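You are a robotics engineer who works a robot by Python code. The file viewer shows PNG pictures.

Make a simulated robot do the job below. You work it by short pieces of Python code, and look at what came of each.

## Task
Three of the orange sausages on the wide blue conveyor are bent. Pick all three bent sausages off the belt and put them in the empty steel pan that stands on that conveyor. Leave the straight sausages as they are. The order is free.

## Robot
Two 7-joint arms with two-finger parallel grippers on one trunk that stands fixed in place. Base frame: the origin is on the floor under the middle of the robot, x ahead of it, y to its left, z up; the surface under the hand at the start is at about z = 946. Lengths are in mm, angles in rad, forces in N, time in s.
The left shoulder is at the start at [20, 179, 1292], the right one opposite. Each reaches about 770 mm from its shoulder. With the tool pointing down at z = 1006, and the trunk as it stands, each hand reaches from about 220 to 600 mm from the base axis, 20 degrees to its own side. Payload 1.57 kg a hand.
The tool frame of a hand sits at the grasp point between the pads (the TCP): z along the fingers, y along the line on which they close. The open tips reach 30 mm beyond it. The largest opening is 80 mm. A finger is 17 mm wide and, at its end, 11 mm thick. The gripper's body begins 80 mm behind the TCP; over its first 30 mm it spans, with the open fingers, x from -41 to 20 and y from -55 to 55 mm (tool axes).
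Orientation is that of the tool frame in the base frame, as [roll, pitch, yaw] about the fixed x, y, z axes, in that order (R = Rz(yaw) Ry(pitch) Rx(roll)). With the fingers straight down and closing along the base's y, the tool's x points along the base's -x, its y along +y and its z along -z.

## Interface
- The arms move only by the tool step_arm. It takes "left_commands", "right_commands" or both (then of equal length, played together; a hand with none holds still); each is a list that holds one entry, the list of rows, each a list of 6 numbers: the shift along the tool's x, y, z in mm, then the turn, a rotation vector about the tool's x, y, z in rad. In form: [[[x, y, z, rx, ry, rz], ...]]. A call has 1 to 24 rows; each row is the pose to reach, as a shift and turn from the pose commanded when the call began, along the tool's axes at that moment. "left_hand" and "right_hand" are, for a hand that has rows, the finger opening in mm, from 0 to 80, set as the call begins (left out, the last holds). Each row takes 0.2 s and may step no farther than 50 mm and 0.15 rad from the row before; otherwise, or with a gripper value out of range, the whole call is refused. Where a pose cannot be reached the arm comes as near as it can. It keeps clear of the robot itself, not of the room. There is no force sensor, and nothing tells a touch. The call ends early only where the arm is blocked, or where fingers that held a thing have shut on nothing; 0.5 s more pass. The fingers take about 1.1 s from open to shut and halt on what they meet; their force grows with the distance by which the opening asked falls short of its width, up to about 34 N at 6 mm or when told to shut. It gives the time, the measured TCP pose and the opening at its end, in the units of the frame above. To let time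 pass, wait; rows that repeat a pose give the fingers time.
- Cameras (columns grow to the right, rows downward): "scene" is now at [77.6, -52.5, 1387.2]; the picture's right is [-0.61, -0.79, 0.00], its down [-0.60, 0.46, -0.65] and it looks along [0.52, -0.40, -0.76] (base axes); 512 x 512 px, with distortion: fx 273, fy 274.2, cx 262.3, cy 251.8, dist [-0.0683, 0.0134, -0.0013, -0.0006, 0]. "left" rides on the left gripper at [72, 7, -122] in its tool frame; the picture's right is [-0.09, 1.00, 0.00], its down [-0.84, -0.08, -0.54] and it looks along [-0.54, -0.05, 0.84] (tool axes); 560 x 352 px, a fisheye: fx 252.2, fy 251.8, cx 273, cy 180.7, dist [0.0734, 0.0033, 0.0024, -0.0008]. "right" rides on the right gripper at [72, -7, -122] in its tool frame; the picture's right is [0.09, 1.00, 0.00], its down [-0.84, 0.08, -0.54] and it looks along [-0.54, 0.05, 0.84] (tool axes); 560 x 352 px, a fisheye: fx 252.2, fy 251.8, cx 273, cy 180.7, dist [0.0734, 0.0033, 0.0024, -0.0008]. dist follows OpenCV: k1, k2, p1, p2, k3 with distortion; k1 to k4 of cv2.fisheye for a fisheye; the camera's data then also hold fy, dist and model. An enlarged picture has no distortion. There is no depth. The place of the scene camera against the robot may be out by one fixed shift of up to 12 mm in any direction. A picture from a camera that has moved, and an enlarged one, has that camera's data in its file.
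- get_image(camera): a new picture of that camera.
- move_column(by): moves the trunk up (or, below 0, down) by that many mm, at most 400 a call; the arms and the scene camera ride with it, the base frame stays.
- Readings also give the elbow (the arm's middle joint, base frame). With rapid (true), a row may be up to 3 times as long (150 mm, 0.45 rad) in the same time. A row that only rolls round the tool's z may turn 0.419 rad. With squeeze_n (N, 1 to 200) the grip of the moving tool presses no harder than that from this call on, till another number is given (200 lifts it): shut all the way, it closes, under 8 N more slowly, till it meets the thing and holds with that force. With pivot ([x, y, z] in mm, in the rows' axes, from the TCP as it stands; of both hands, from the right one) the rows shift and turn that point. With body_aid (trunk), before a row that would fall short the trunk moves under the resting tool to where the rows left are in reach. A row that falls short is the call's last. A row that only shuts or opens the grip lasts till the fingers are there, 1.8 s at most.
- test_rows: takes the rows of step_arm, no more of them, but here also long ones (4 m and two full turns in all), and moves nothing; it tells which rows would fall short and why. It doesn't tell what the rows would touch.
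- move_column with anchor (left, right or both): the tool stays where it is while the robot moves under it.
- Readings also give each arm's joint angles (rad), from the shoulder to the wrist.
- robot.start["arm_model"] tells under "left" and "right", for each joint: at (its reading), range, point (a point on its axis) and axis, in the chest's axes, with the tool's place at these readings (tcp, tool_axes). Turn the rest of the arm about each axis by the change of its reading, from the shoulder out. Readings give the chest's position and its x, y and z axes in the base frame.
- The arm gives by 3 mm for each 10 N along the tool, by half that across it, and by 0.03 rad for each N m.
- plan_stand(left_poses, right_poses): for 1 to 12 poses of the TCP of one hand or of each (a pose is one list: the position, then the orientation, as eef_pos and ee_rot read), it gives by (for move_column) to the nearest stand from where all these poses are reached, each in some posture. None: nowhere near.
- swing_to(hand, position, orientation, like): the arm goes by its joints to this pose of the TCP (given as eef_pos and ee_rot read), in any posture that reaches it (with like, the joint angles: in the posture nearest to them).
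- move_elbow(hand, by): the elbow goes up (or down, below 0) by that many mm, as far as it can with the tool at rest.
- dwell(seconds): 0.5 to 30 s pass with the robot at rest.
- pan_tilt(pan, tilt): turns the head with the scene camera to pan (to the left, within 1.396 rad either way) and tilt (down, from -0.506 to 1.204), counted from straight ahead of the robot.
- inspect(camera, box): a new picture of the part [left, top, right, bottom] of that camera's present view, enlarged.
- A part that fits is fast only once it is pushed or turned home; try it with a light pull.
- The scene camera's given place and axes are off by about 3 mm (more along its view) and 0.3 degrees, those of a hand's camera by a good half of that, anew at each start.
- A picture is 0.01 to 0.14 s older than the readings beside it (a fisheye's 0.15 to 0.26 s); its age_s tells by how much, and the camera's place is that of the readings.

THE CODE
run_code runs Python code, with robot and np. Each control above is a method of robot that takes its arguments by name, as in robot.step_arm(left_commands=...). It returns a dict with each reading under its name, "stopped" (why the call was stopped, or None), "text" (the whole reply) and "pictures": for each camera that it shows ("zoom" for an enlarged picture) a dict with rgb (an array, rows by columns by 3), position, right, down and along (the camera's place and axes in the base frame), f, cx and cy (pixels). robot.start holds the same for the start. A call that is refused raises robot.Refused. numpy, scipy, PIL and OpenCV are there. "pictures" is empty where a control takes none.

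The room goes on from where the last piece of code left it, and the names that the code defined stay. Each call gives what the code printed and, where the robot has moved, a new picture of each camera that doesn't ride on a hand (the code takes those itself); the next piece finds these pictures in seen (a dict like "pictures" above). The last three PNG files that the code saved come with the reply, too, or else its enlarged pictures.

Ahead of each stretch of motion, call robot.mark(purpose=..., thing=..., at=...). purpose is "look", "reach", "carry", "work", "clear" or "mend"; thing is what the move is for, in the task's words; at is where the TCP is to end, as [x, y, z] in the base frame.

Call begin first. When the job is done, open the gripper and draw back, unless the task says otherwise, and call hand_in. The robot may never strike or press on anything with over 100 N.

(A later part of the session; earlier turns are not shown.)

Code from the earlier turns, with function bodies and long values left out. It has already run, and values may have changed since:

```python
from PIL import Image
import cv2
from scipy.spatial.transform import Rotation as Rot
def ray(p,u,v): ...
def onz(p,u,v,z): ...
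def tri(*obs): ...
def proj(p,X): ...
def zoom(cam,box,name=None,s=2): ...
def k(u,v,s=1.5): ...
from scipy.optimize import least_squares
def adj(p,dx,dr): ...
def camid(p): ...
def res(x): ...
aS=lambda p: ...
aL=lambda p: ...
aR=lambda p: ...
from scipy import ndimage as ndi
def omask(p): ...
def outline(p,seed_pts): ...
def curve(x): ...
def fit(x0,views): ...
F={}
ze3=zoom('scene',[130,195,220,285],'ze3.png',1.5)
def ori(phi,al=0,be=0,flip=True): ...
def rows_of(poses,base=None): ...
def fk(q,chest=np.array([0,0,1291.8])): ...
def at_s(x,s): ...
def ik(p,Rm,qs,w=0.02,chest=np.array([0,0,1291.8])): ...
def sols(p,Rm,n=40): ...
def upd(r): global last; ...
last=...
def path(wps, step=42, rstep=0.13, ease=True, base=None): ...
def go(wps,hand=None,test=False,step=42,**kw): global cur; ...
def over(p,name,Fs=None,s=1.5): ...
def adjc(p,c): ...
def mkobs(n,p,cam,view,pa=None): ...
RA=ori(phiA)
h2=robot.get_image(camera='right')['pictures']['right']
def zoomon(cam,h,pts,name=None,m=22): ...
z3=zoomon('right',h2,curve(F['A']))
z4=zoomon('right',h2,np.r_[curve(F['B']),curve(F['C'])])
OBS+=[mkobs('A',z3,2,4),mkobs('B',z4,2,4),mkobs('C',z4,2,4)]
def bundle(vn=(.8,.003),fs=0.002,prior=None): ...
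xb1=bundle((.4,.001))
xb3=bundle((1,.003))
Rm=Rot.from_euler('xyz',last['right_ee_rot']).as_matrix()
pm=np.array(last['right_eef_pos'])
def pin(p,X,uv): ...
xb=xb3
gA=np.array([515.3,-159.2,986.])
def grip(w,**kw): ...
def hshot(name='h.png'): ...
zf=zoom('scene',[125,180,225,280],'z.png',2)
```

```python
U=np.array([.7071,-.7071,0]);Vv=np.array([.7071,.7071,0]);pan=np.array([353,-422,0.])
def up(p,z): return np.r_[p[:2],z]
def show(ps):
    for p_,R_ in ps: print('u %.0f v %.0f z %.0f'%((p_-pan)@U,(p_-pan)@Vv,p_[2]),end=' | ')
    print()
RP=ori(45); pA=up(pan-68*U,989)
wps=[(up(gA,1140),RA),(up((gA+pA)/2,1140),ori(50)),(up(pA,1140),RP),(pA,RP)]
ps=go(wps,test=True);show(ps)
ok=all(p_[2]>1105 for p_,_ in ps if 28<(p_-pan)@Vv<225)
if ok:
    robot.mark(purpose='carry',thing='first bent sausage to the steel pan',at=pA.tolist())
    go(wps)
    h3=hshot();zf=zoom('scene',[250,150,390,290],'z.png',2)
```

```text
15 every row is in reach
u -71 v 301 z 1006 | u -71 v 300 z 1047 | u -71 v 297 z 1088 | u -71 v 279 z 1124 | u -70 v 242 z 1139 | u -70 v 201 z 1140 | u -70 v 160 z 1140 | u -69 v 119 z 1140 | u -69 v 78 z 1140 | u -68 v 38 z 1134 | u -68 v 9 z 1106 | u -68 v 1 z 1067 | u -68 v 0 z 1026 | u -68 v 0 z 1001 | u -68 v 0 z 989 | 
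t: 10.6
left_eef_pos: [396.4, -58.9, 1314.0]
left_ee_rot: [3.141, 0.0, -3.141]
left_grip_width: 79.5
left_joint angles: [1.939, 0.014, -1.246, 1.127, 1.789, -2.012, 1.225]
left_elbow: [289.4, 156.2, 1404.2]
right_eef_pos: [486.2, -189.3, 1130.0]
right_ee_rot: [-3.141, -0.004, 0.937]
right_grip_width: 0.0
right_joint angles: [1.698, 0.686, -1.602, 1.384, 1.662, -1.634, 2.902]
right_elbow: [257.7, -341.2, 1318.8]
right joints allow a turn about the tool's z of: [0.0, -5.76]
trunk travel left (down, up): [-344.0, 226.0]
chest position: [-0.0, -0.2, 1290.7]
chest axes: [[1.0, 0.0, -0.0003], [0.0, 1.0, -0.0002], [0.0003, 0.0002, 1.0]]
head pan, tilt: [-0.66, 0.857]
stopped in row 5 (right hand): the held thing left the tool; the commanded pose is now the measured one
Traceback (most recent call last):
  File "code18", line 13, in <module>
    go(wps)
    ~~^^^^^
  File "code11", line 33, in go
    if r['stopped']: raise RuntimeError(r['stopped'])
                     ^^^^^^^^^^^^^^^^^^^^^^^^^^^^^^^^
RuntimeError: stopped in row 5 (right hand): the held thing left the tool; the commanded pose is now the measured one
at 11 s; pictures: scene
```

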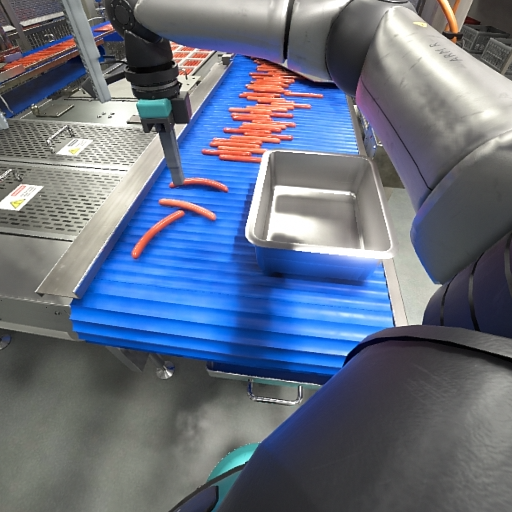

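```python
print(last['text'])
cur=[np.array(last['right_eef_pos']),Rot.from_euler('xyz',last['right_ee_rot']).as_matrix()]
zf_grip=zf
h3=hshot();zs2=zoom('scene',[115,155,245,285],'z.png',2)
zt=zoom('right',[225,110,325,210],'zt.png',1.5)
L2=robot.get_image(camera='left')['pictures']['left']
print(proj(L2,cur[0]))
```

```text
t: 10.6
left_eef_pos: [396.4, -58.9, 1314.0]
left_ee_rot: [3.141, 0.0, -3.141]
left_grip_width: 79.5
left_joint angles: [1.939, 0.014, -1.246, 1.127, 1.789, -2.012, 1.225]
left_elbow: [289.4, 156.2, 1404.2]
right_eef_pos: [486.2, -189.3, 1130.0]
right_ee_rot: [-3.141, -0.004, 0.937]
right_grip_width: 0.0
right_joint angles: [1.698, 0.686, -1.602, 1.384, 1.662, -1.634, 2.902]
right_elbow: [257.7, -341.2, 1318.8]
right joints allow a turn about the tool's z of: [0.0, -5.76]
trunk travel left (down, up): [-344.0, 226.0]
chest position: [-0.0, -0.2, 1290.7]
chest axes: [[1.0, 0.0, -0.0003], [0.0, 1.0, -0.0002], [0.0003, 0.0002, 1.0]]
head pan, tilt: [-0.66, 0.857]
stopped in row 5 (right hand): the held thing left the tool; the commanded pose is now the measured one
[[188.504 166.233]]
at 11 s; pictures: h.png, z.png, zt.png
```

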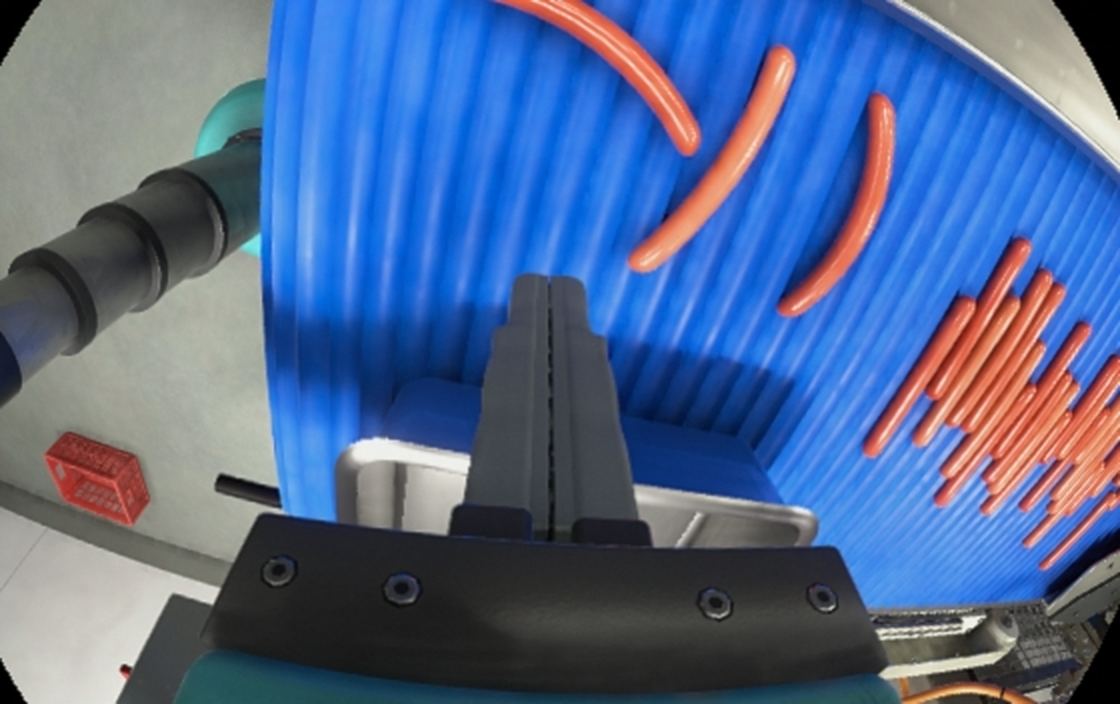

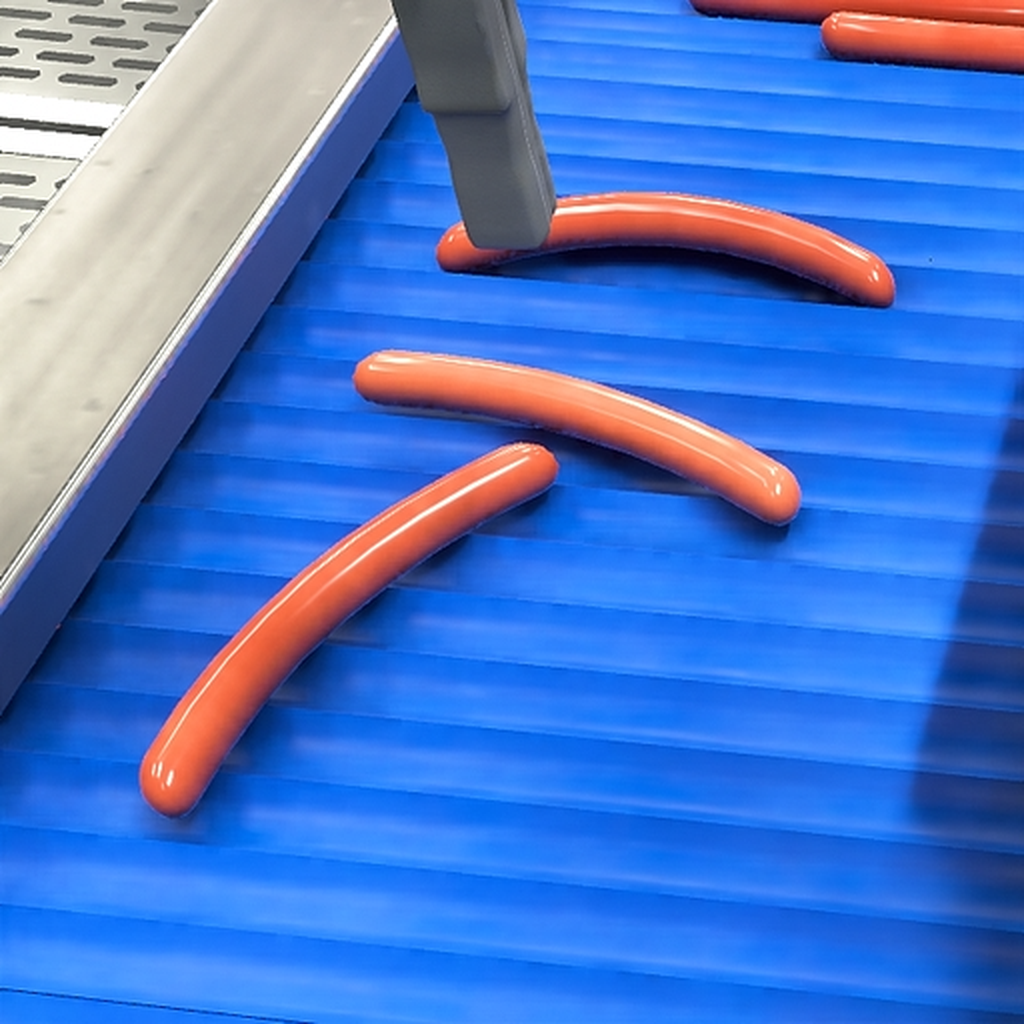

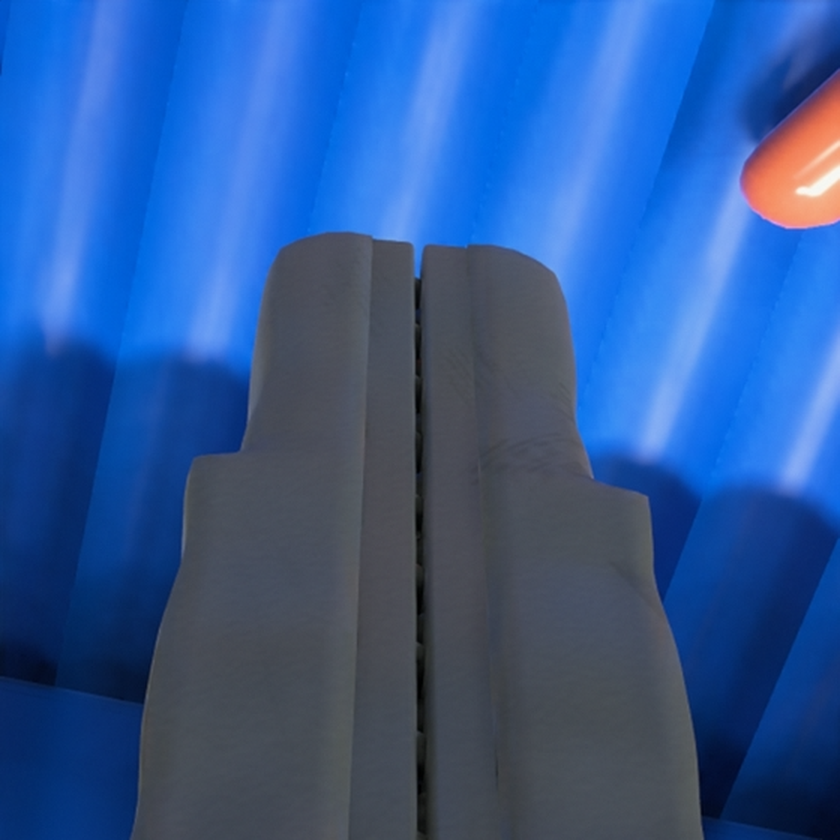

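```python
Image.fromarray(L2['rgb']).resize((1120,704),Image.LANCZOS).save('L.png')
u,v=proj(L2,cur[0]-[0,0,15])[0]
zlt=zoom('left',[int(u-45),int(v-45),int(u+45),int(v+45)],'zlt.png',1.5)
zst=zoom('scene',[135,115,220,200],'zst.png',2)
```

```text
at 11 s; pictures: L.png, zlt.png, zst.png
```

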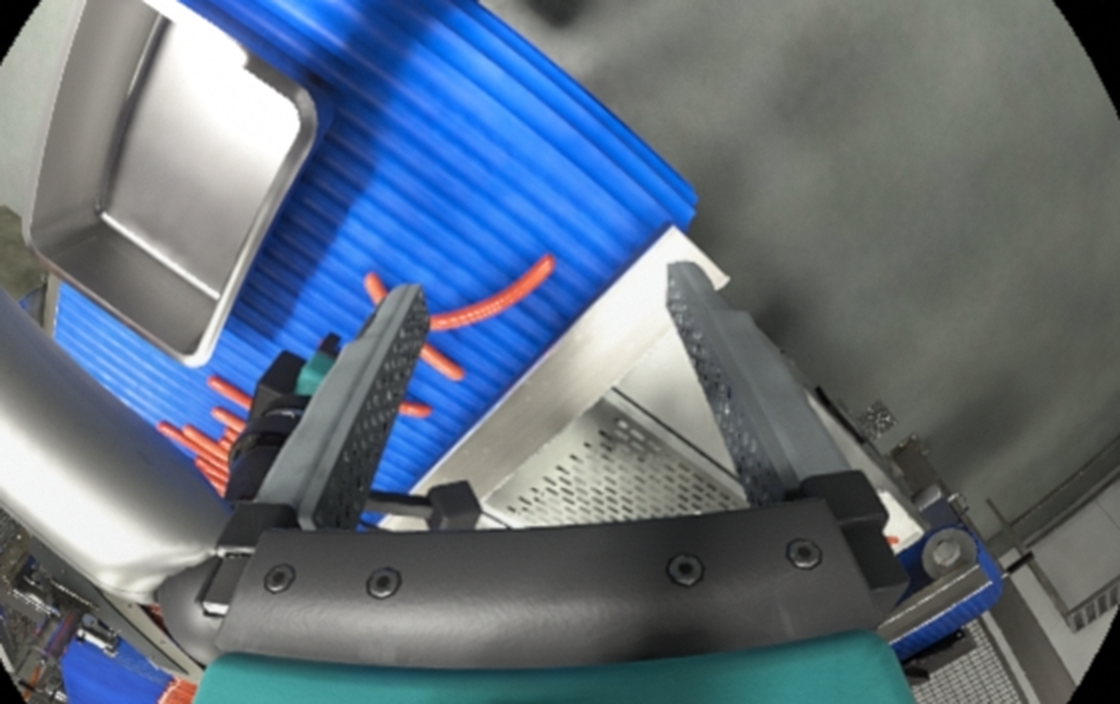

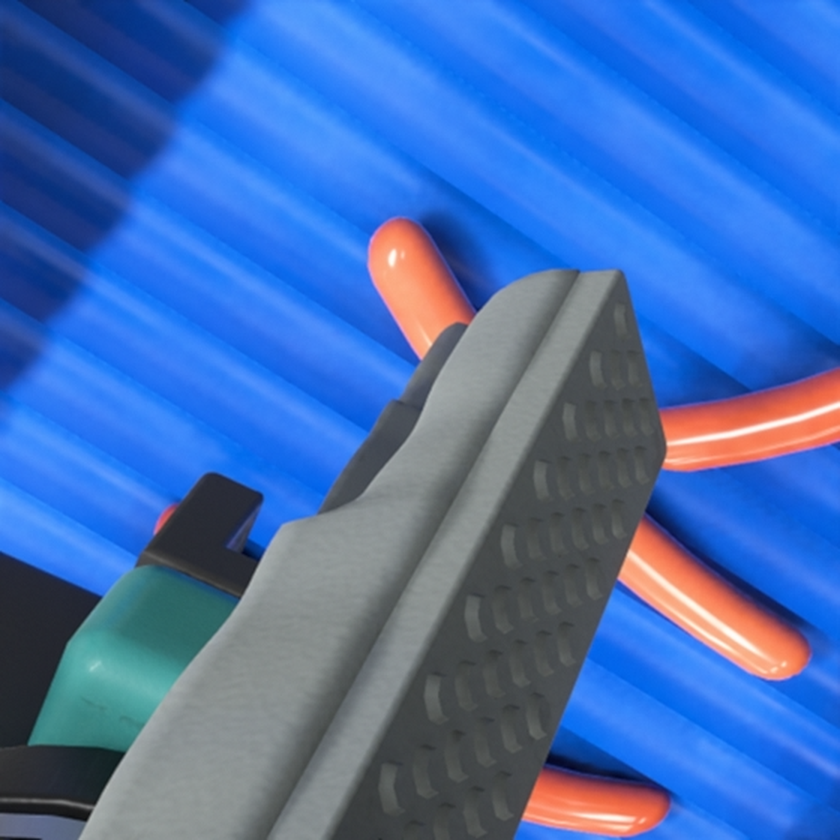

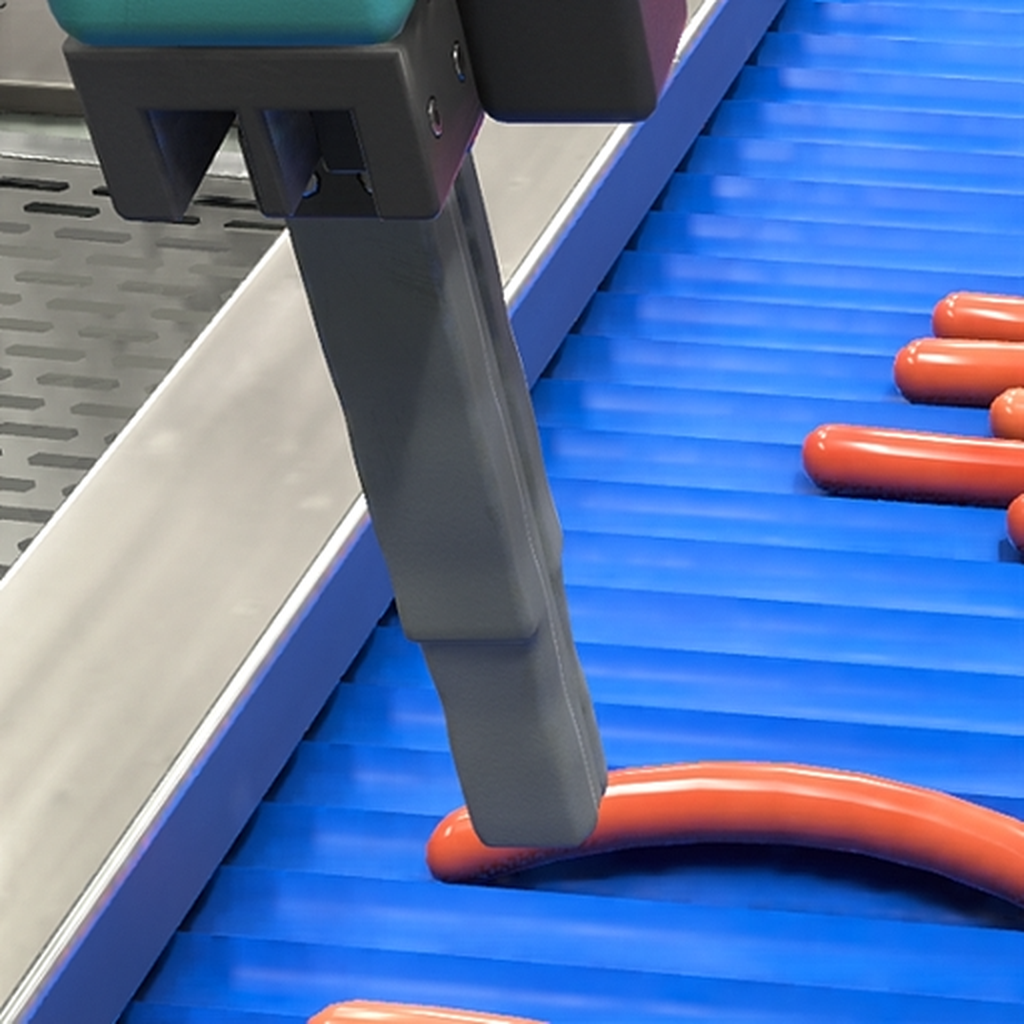

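```python
pg=np.array([516.3,-162.7,983.9]);Rg=Rot.from_euler('xyz',[-3.14,-0.005,0.957]).as_matrix()
a=adjc(zf_grip,xb3[27:34]+np.r_[xb3[51:57],0])
im=cv2.resize(zf_grip['rgb'][220:380,180:340],None,fx=6,fy=6,interpolation=cv2.INTER_CUBIC)
def P6(X): 
    uv=(proj(a,X)[0]-[180,220]+.5)*6-.5; return (int(uv[0]),int(uv[1]))
for y in(-9.7,-20.7,9.7):
    for x in(-8.5,8.5):
        cv2.circle(im,P6(pg+Rg@[x,y,30]),3,(0,255,0),-1)
for zz in(20,22,24,26,28,30): cv2.circle(im,P6(pg+Rg@[-15,-.6,zz]),3,(255,255,0),-1)
Image.fromarray(im).save('a.png')
g=cv2.resize(zf_grip['rgb'][200:420,140:360],None,fx=4,fy=4,interpolation=cv2.INTER_CUBIC)
g=cv2.createCLAHE(4,(4,4)).apply(g[...,2]);Image.fromarray(g).save('b.png')
```

```text
at 11 s; pictures: a.png, b.png
```

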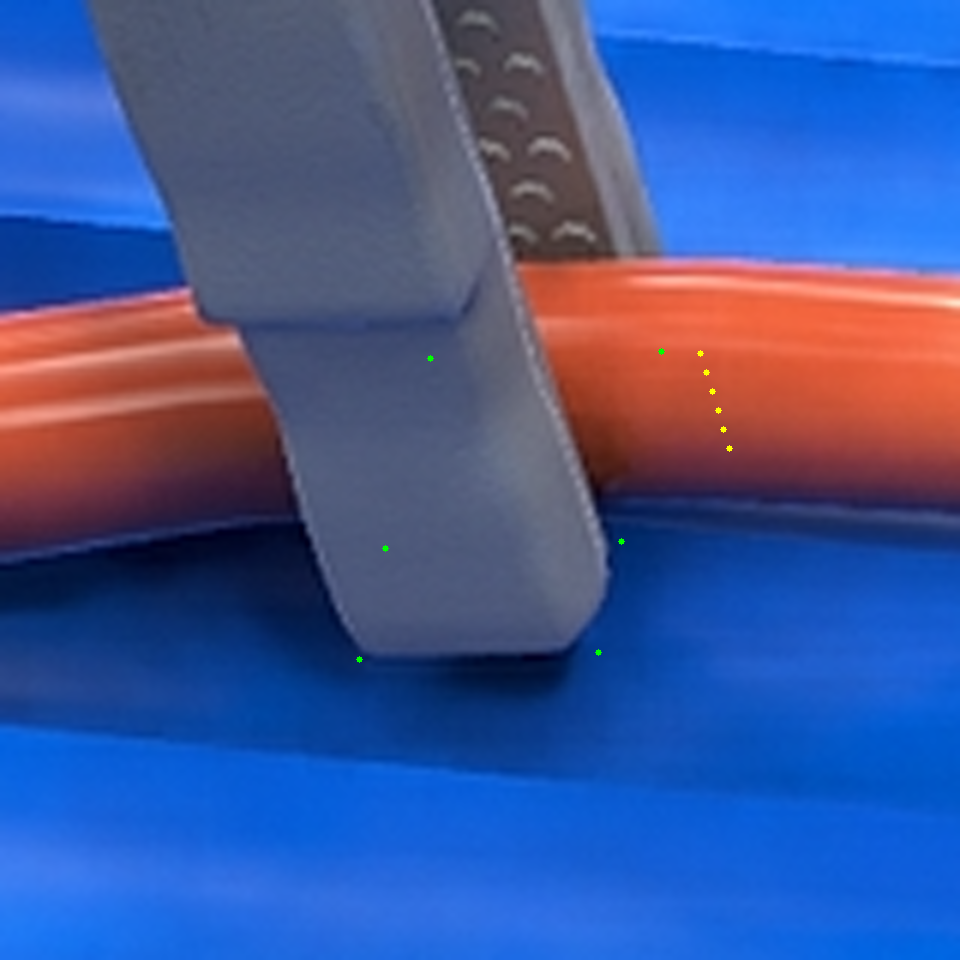

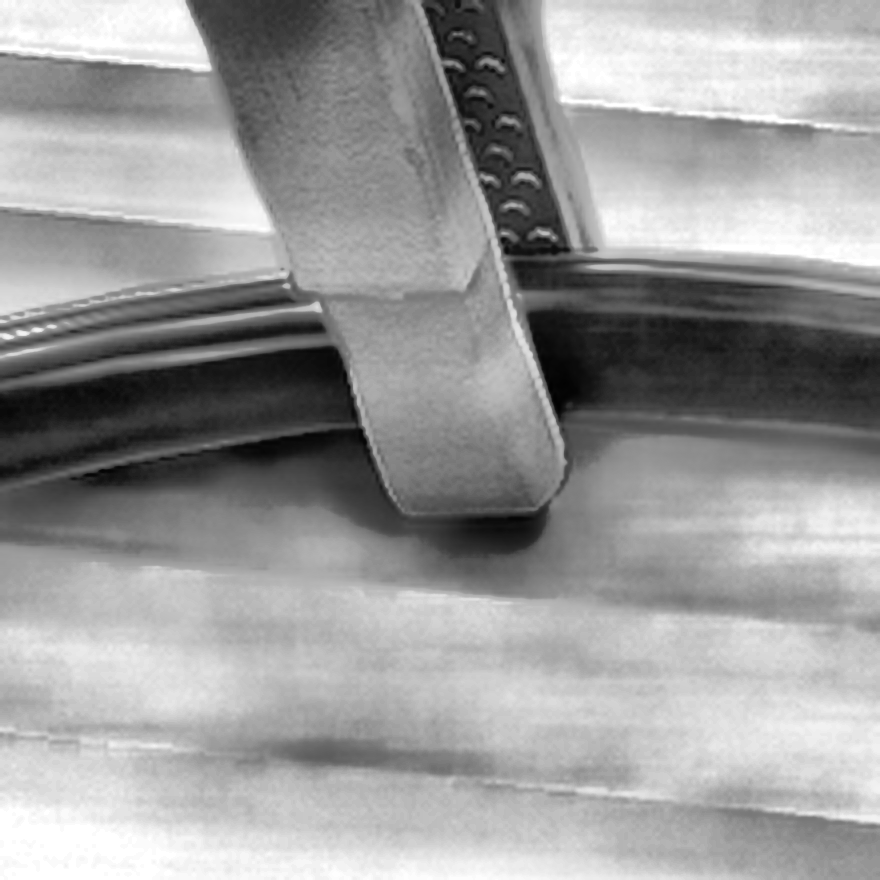

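```python
zl2=zoom('left',[170,105,290,225],'zl.png',1.5)
zr2=zoom('right',[240,0,460,170],'zr.png',1.5)
def resid(v,o,x,e=1.0):
    D=((o[:,:1]-v['cx'])/v['f'])*v['right']+((o[:,1:]-v['cy'])/v['f'])*v['down']+v['along']; D/=np.linalg.norm(D,axis=1)[:,None]
    Q=curve(x)-v['position']; d=np.sqrt(np.maximum((Q**2).sum(1)[None]-(D@Q.T)**2,0)).min(1)
    return d-x[8]+e*np.linalg.norm(Q[100])/v['f']
def align(p,c0,ns):
    v=adjc(p,c0); ol={n:outline(p,proj(v,curve(F[n])[10:-10])) for n in ns}; ol={n:o[::max(1,len(o)//60)] for n,o in ol.items() if len(o)}
    s=least_squares(lambda c:np.concatenate([resid(adjc(v,c),o,F[n]) for n,o in ol.items()]+[c/[1,1,1,.003,.003,.003]]),np.zeros(6),x_scale='jac')
    print('align',s.x,round(s.cost,1)); return adjc(v,s.x)
cS=xb3[27:34]+np.r_[xb3[51:57],0];cL=xb3[34:41]+np.r_[xb3[57:63],0];cR=xb3[41:48]
V2=[align(zs2,cS,'BC'),align(zl2,cL,'BC'),align(zr2,cR,'BC')]
x0=np.r_[onz(V2[0],*k(530,470,2),961),onz(V2[0],*k(172,780,2),961),15,.5,8.5]
x,sd,ns=fit(x0,V2);print(x,sd,ns,at_s(x,0));A2=x
# ridge plane from the close picture: ridge pitch against height
pts=[(130,120),(265,150),(385,240),(540,140),(660,150),(775,180)]
for zz in(948,952,956):
    print(zz,np.diff([onz(adjc(z3,cR),*k(*q),zz)@U for q in pts]),np.mean(np.diff([onz(adjc(ze3,cS),*k(*uv),zz)@U for uv in [(10,750),(10,657),(10,571),(10,489),(10,412),(10,340),(10,271),(25,208),(60,148),(95,93)]])))
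```

```text
align [-0.029  0.312 -0.162  0.    -0.     0.   ] 5.6
align [-0.156 -0.37  -0.52   0.    -0.001  0.001] 12.0
align [ 0.227  0.736 -0.033 -0.002  0.001  0.005] 12.6
[ 571.798 -202.03   960.991  516.44   -69.976  960.456   14.628    0.41
    8.16 ] 0.43150194481698134 [285, 488, 495] (array([ 557.609, -130.346,  961.133]), np.float64(112.74392188050855))
948 [25.32  25.505 24.902 22.664 23.442] 25.353315315590027
952 [24.799 24.979 24.389 22.197 22.959] 25.12181769351337
956 [24.277 24.454 23.876 21.73  22.476] 24.890320071436705
at 11 s; pictures: zl.png, zr.png
```

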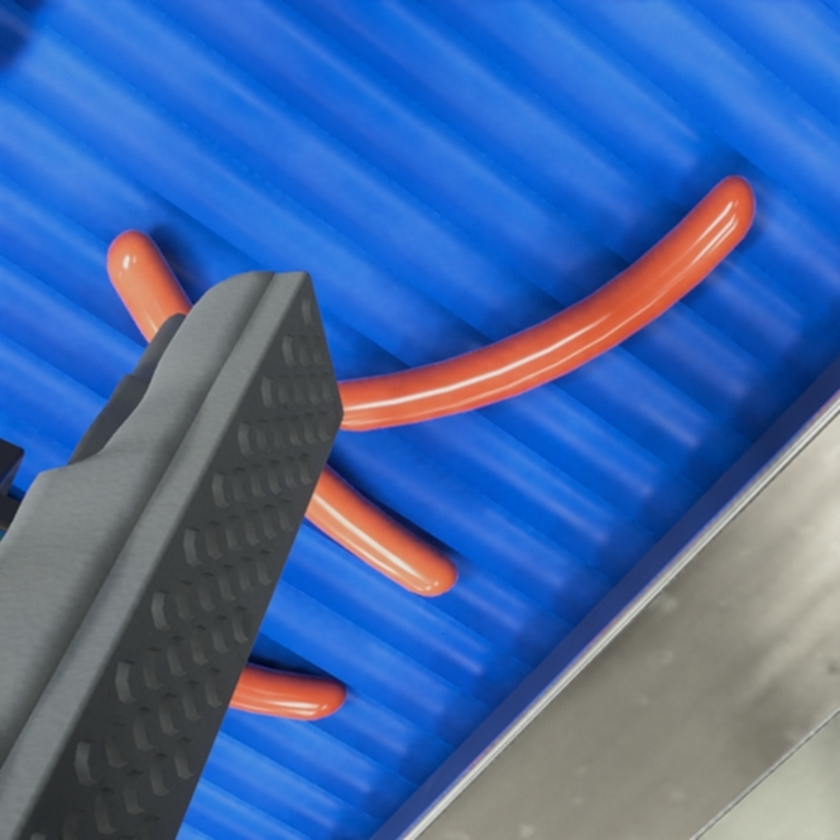

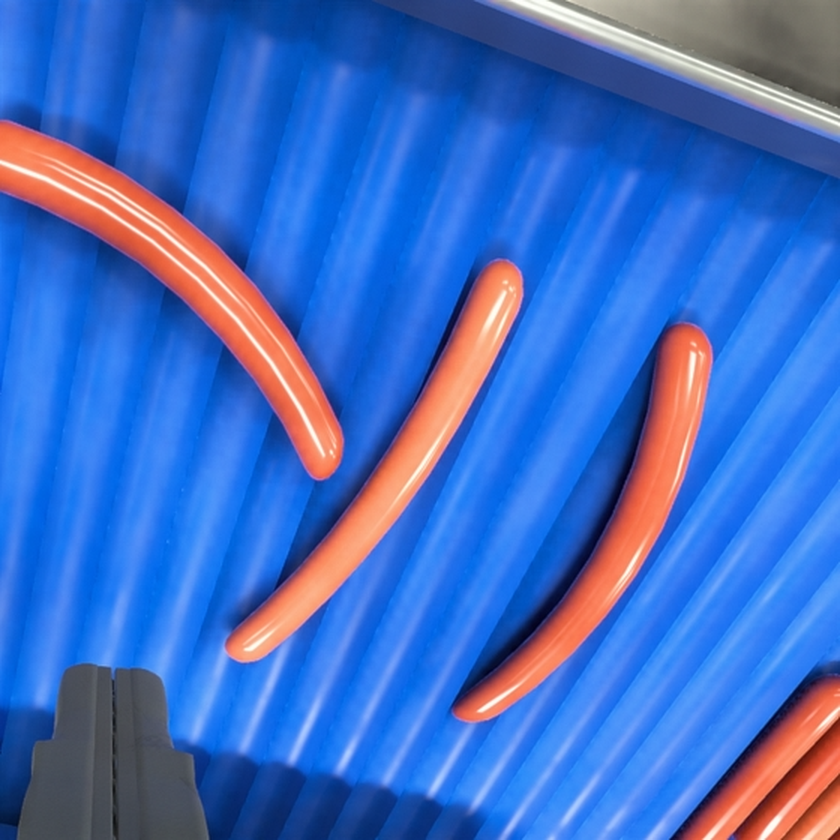

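```python
F['A']=A2
cA,phiA=at_s(A2,0);RA=ori(phiA)
gA=up(cA,985)
wps=[(up(cA,1060),RA),(gA,RA)]
ps=go(wps,test=True)
for p_,R_ in ps: print(p_.round(0),np.degrees(np.arctan2(R_[1,0],R_[0,0])).round(0))
robot.mark(purpose='mend',thing='bent sausage that slipped back onto the belt',at=gA.tolist())
go(wps,hand=36)
h4=hshot();zf1=zoom('scene',[115,185,205,275],'z.png',2);zt1=zoom('right',[225,100,325,200],'zt.png',1.5)
```

```text
11 every row is in reach
[ 490. -186. 1126.] 57.0
[ 499. -179. 1117.] 64.0
[ 508. -172. 1109.] 71.0
[ 516. -164. 1100.] 79.0
[ 525. -157. 1091.] 86.0
[ 533. -150. 1082.] 93.0
[ 542. -143. 1070.] 100.0
[ 551. -136. 1055.] 107.0
[ 557. -131. 1021.] 112.0
[ 558. -130.  997.] 113.0
[ 558. -130.  985.] 113.0
{'t': 13.1, 'right_eef_pos': [556.0, -130.3, 985.8], 'right_ee_rot': [3.141, 0.001, 1.97], 'right_grip_width': 36.0, 'right_joint angles': [1.401, 0.236, -1.59, 0.677, 1.511, -1.407, 1.621], 'right_elbow': [306.1, -218.5, 1242.8], 'chest position': [-0.2, -0.6, 1290.7]}
at 13 s; pictures: scene, h.png, z.png, zt.png
```

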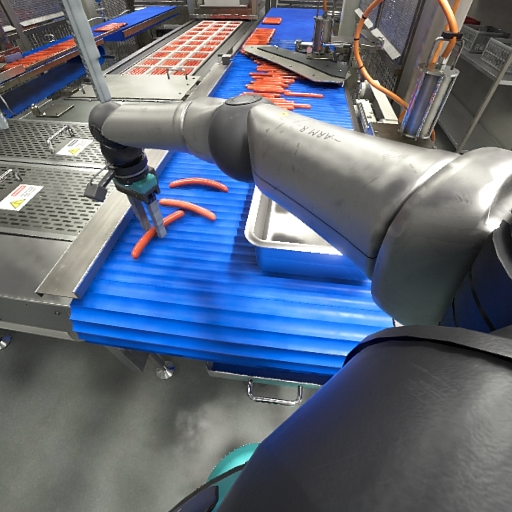

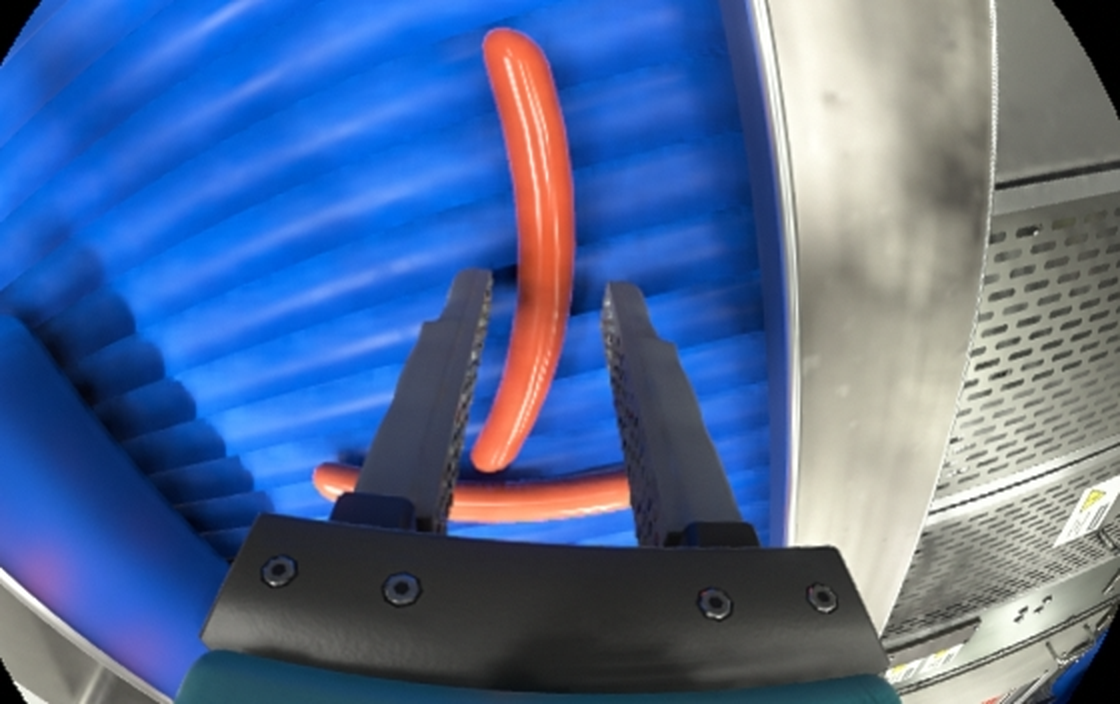

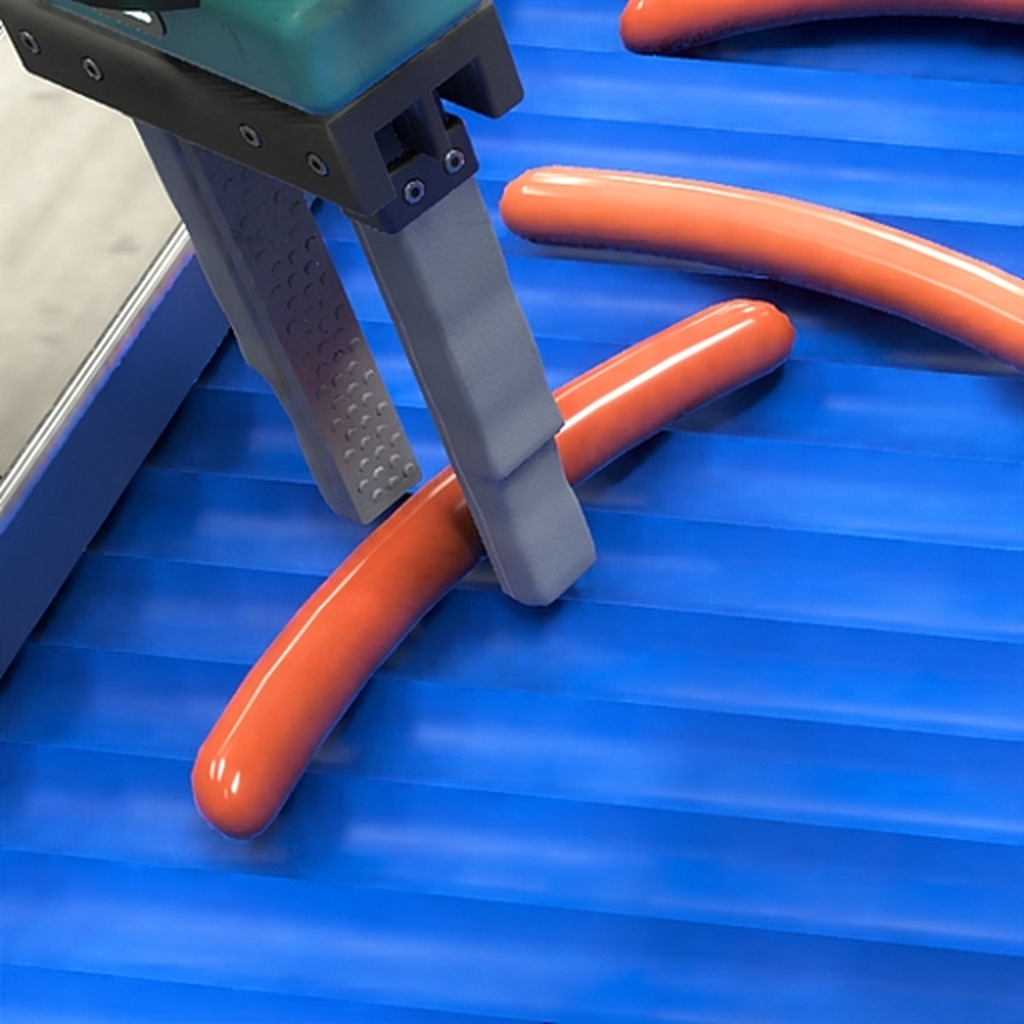

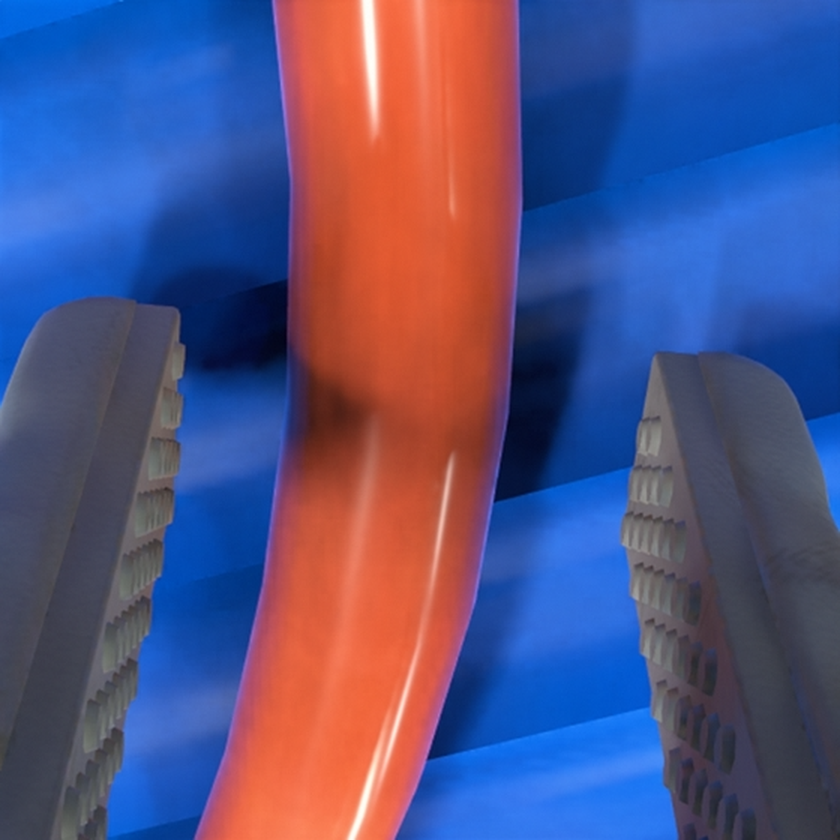

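```python
def tip_over_ridge(vs,ts,rs_,vh,th,rh,z=955):
    out=[]
    for v,t,r in((vs,ts,rs_),(vh,th,rh)):
        a,b=onz(v,*r[0],z),onz(v,*r[1],z); n=np.cross(b-a,[0,0,1]);n/=np.linalg.norm(n);n*=np.sign(n@U)
        d0=(onz(v,*t,z)-a)@n; d1=(onz(v,*t,z+1)-a)@n; out.append((d0,d1-d0))
    h=(out[1][0]-out[0][0])/(out[0][1]-out[1][1]); return round(h,2),np.round(out,2)
vs=adjc(zf1,cS);vh=adjc(zt1,cR)
def crop(p,box,name,s=6):
    im=p['rgb'][box[1]:box[3],box[0]:box[2]]; im=cv2.resize(im,None,fx=s,fy=s,interpolation=cv2.INTER_CUBIC); Image.fromarray(im).save(name)
crop(zf1,(160,220,340,330),'a.png')
rs_=[k(90,551,2),k(700,613,2)];rh=[k(290,279),k(840,124)]
print(tip_over_ridge(vs,k(503,588,2),rs_,vh,k(180,308),rh))
print(tip_over_ridge(vs,k(364,524,2),rs_,vh,k(656,353),rh))
```

```text
(np.float64(2.82), array([[ 1.32, -0.89],
       [-0.16, -0.37]]))
(np.float64(1.24), array([[14.79, -0.92],
       [14.22, -0.46]]))
at 13 s; pictures: a.png
```

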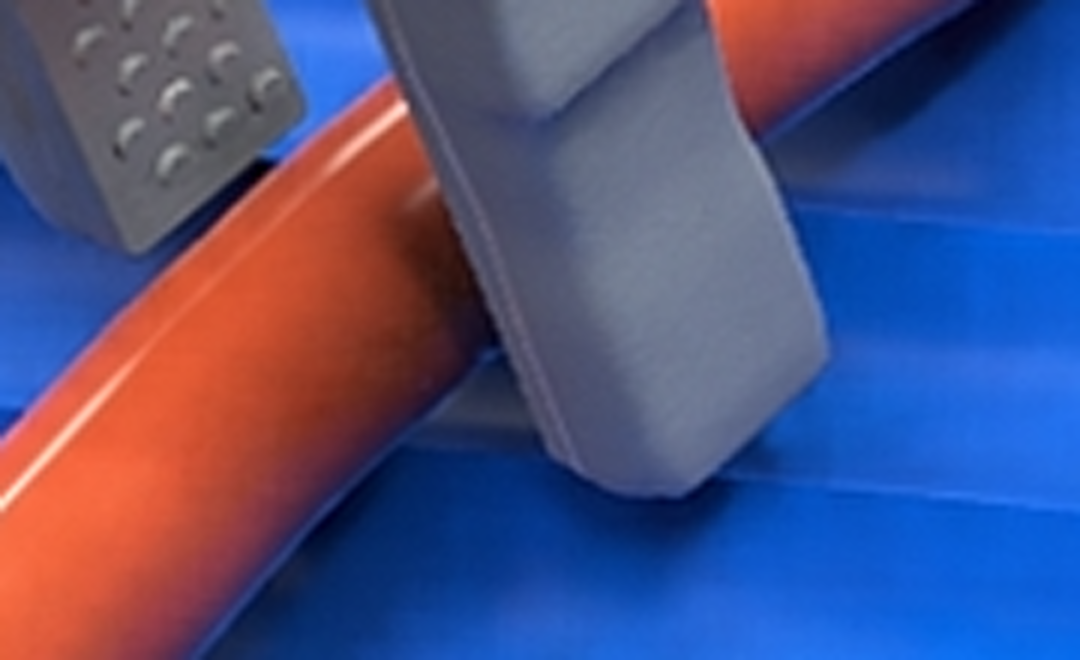

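```python
grip(0,squeeze_n=14)
zf2=zoom('scene',[115,185,205,275],'z.png',2);zt2=zoom('right',[225,100,325,200],'zt.png',1.5)
```

```text
{'t': 14.8, 'right_eef_pos': [556.2, -129.9, 987.5], 'right_ee_rot': [-3.141, 0.005, 1.97], 'right_grip_width': 17.8, 'right_joint angles': [1.403, 0.237, -1.59, 0.682, 1.51, -1.407, 1.623], 'right_elbow': [304.4, -220.7, 1242.3], 'chest position': [-0.3, -0.5, 1290.7]}
at 15 s; pictures: scene, z.png, zt.png
```

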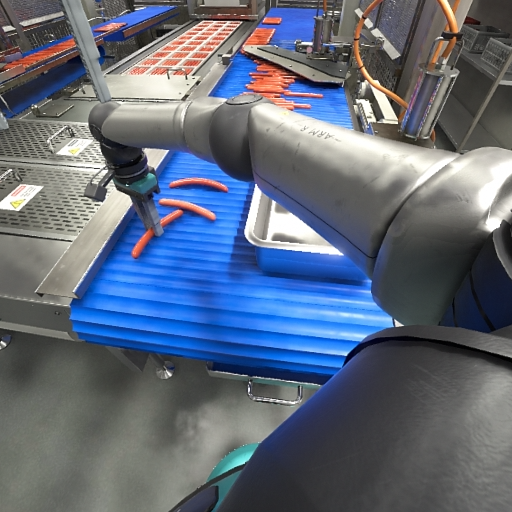

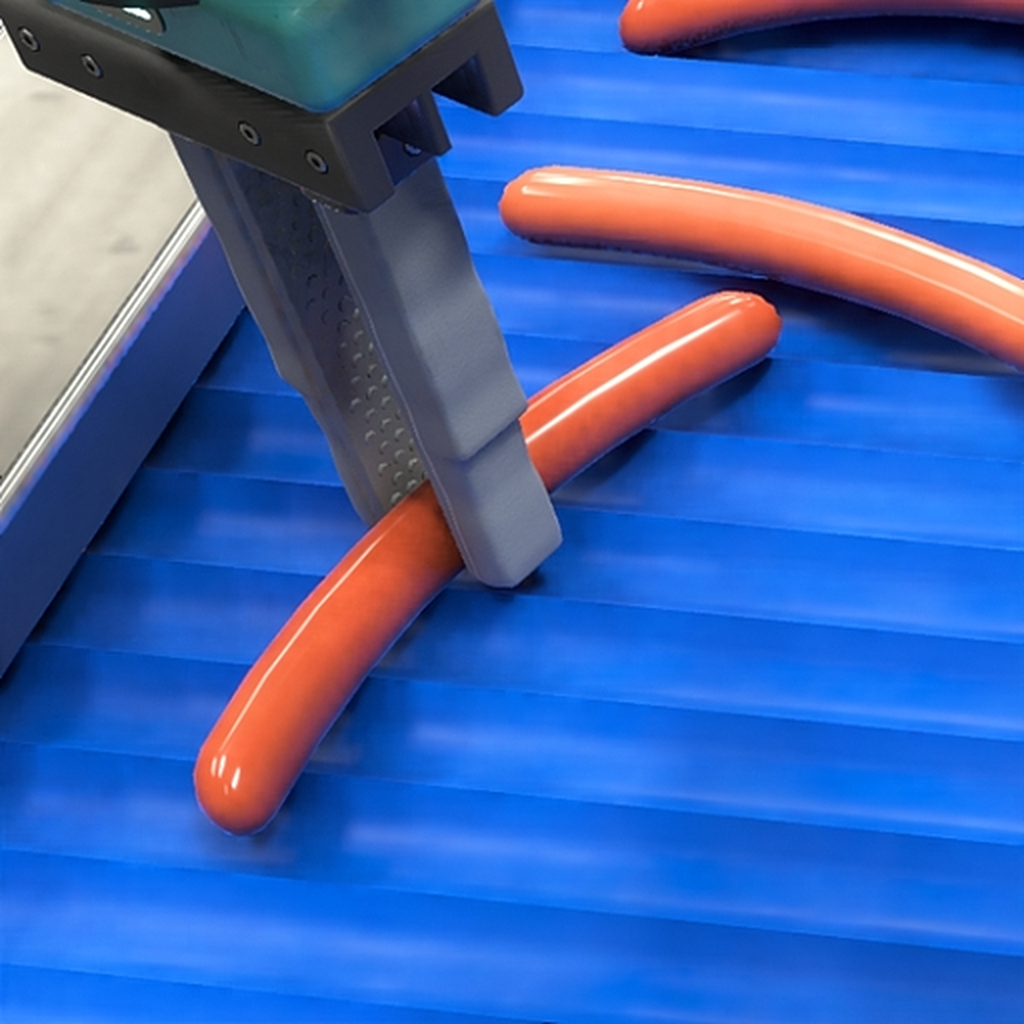

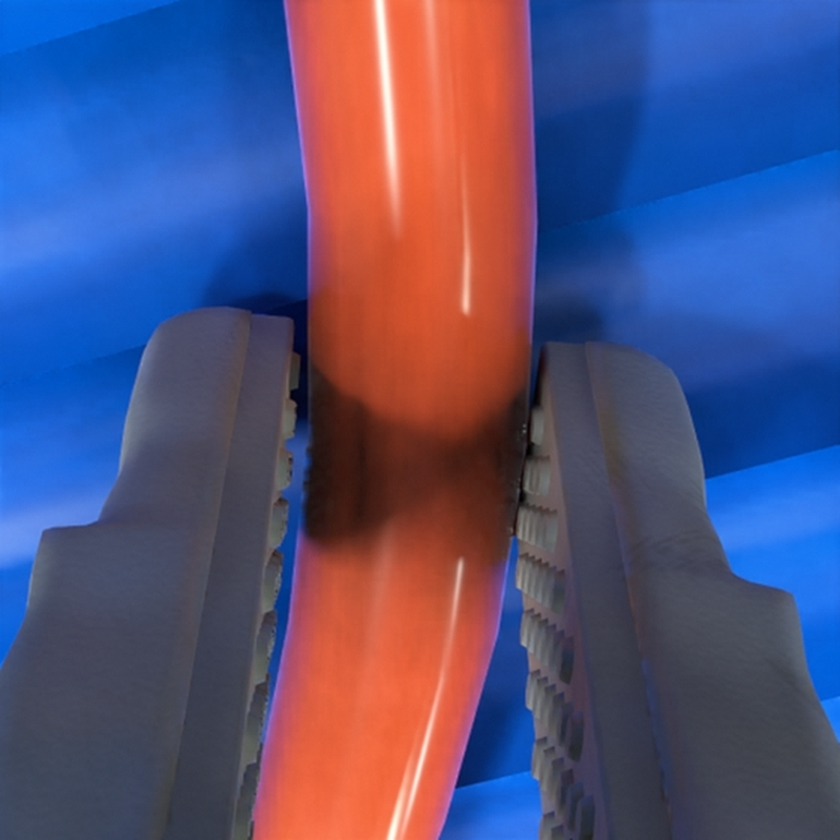

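```python
import time
time.sleep(1.0)
r=robot.get_image(camera='right');print(r['text'])
h5=r['pictures']['right']
zf3=zoom('scene',[115,185,205,275]);zt3=zoom('right',[225,100,325,200],'zt.png',1.5)
def cen(p): 
    m=omask(p); return np.array(ndi.center_of_mass(m))[::-1],m.sum()
print(cen(zf1),cen(zf2),cen(zf3));print(cen(zt1),cen(zt2),cen(zt3))
zw=zoom('right',[170,5,380,250],'zw.png',1.5)
crop(zf3,(160,220,340,330),'a.png')
```

```text
taken
(array([293.465, 202.125]), np.int64(24345)) (array([294.429, 198.932]), np.int64(24141)) (array([294.433, 198.961]), np.int64(24139))
(array([252.761, 271.327]), np.int64(78381)) (array([268.644, 269.624]), np.int64(77146)) (array([268.634, 269.559]), np.int64(77134))
at 15 s; pictures: zt.png, zw.png, a.png
```

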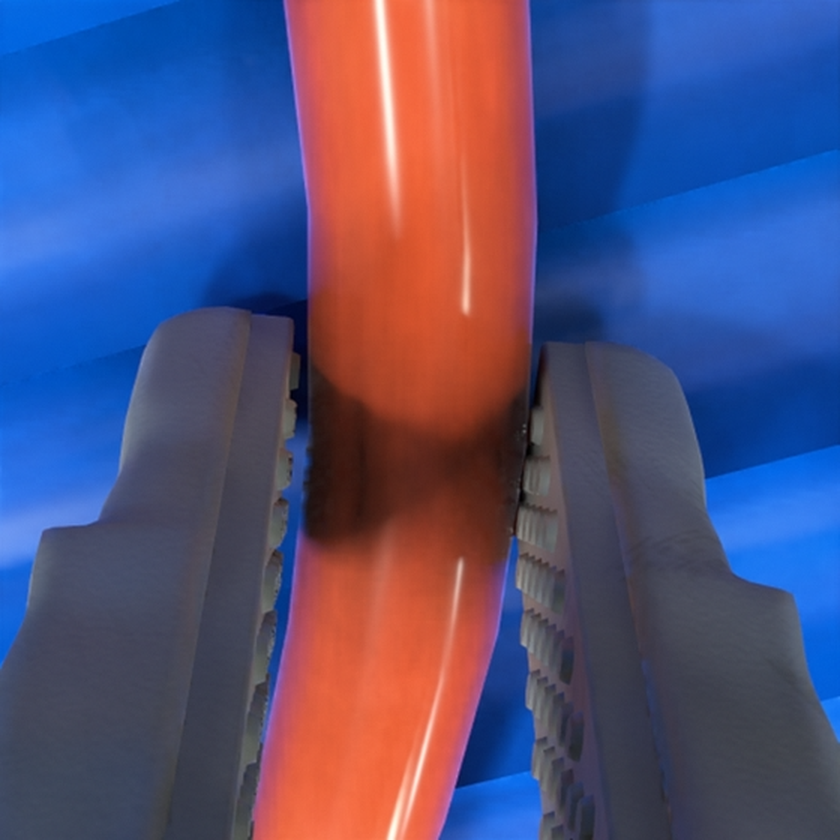

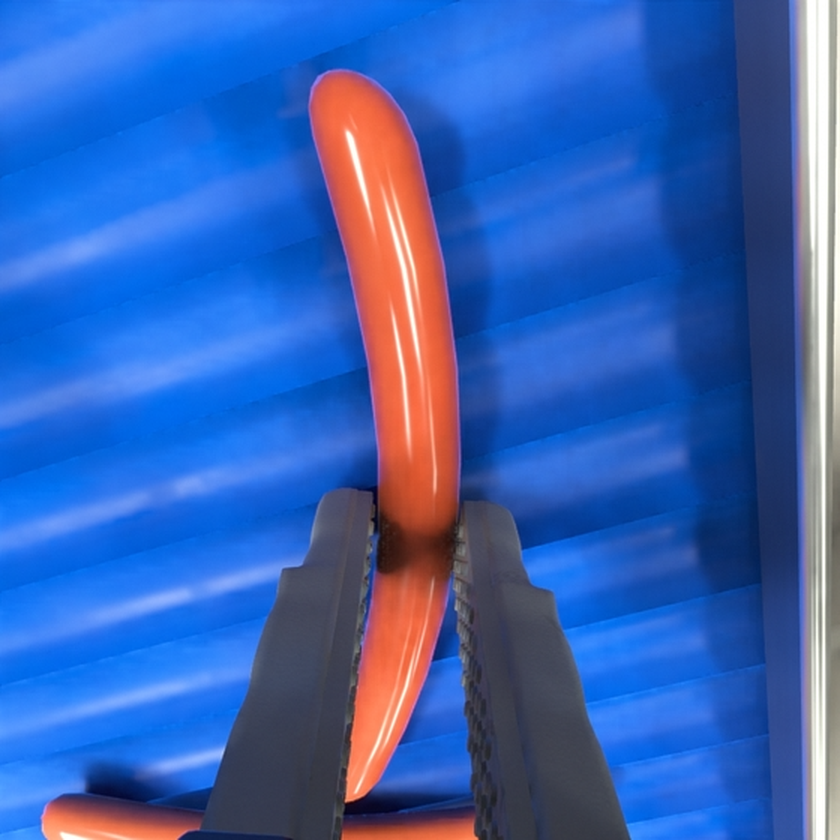

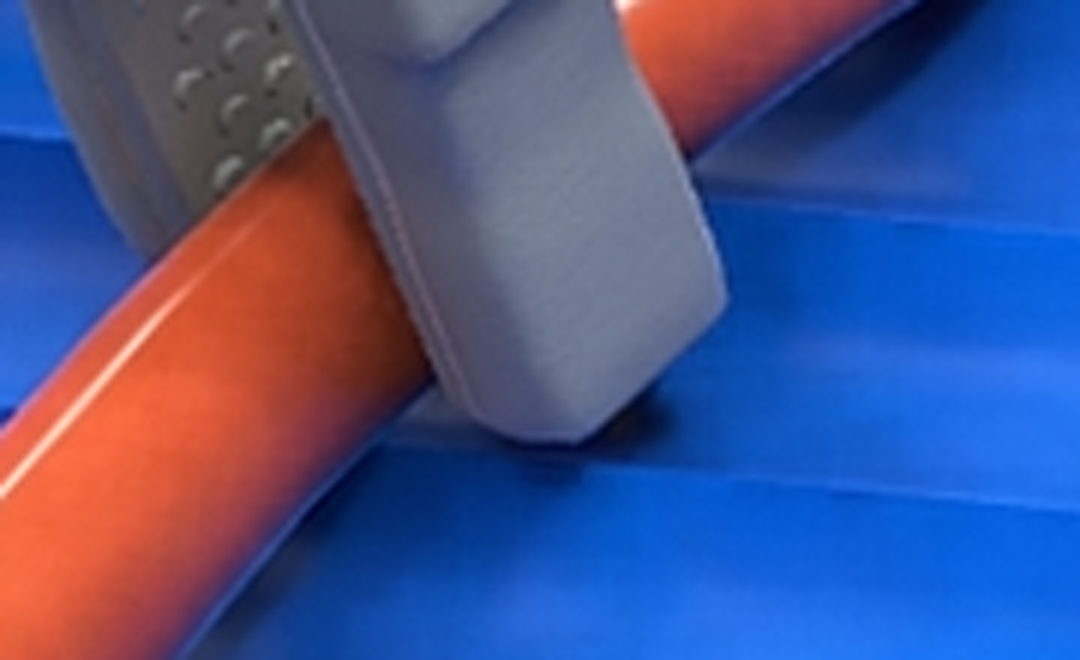

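```python
grip(0,squeeze_n=26)
zf3=zoom('scene',[115,185,205,275]);zt3=zoom('right',[225,100,325,200],'zt.png',1.5)
print(cen(zf3),cen(zt3))
crop(zf3,(160,220,340,330),'a.png')
```

```text
{'t': 15.2, 'right_eef_pos': [556.3, -130.0, 987.4], 'right_ee_rot': [3.14, 0.004, 1.97], 'right_grip_width': 17.5, 'right_joint angles': [1.403, 0.237, -1.59, 0.681, 1.51, -1.407, 1.623], 'right_elbow': [304.4, -220.7, 1242.3], 'chest position': [-0.3, -0.5, 1290.7]}
(array([294.988, 198.461]), np.int64(23989)) (array([268.56 , 269.509]), np.int64(75614))
at 15 s; pictures: scene, zt.png, a.png
```

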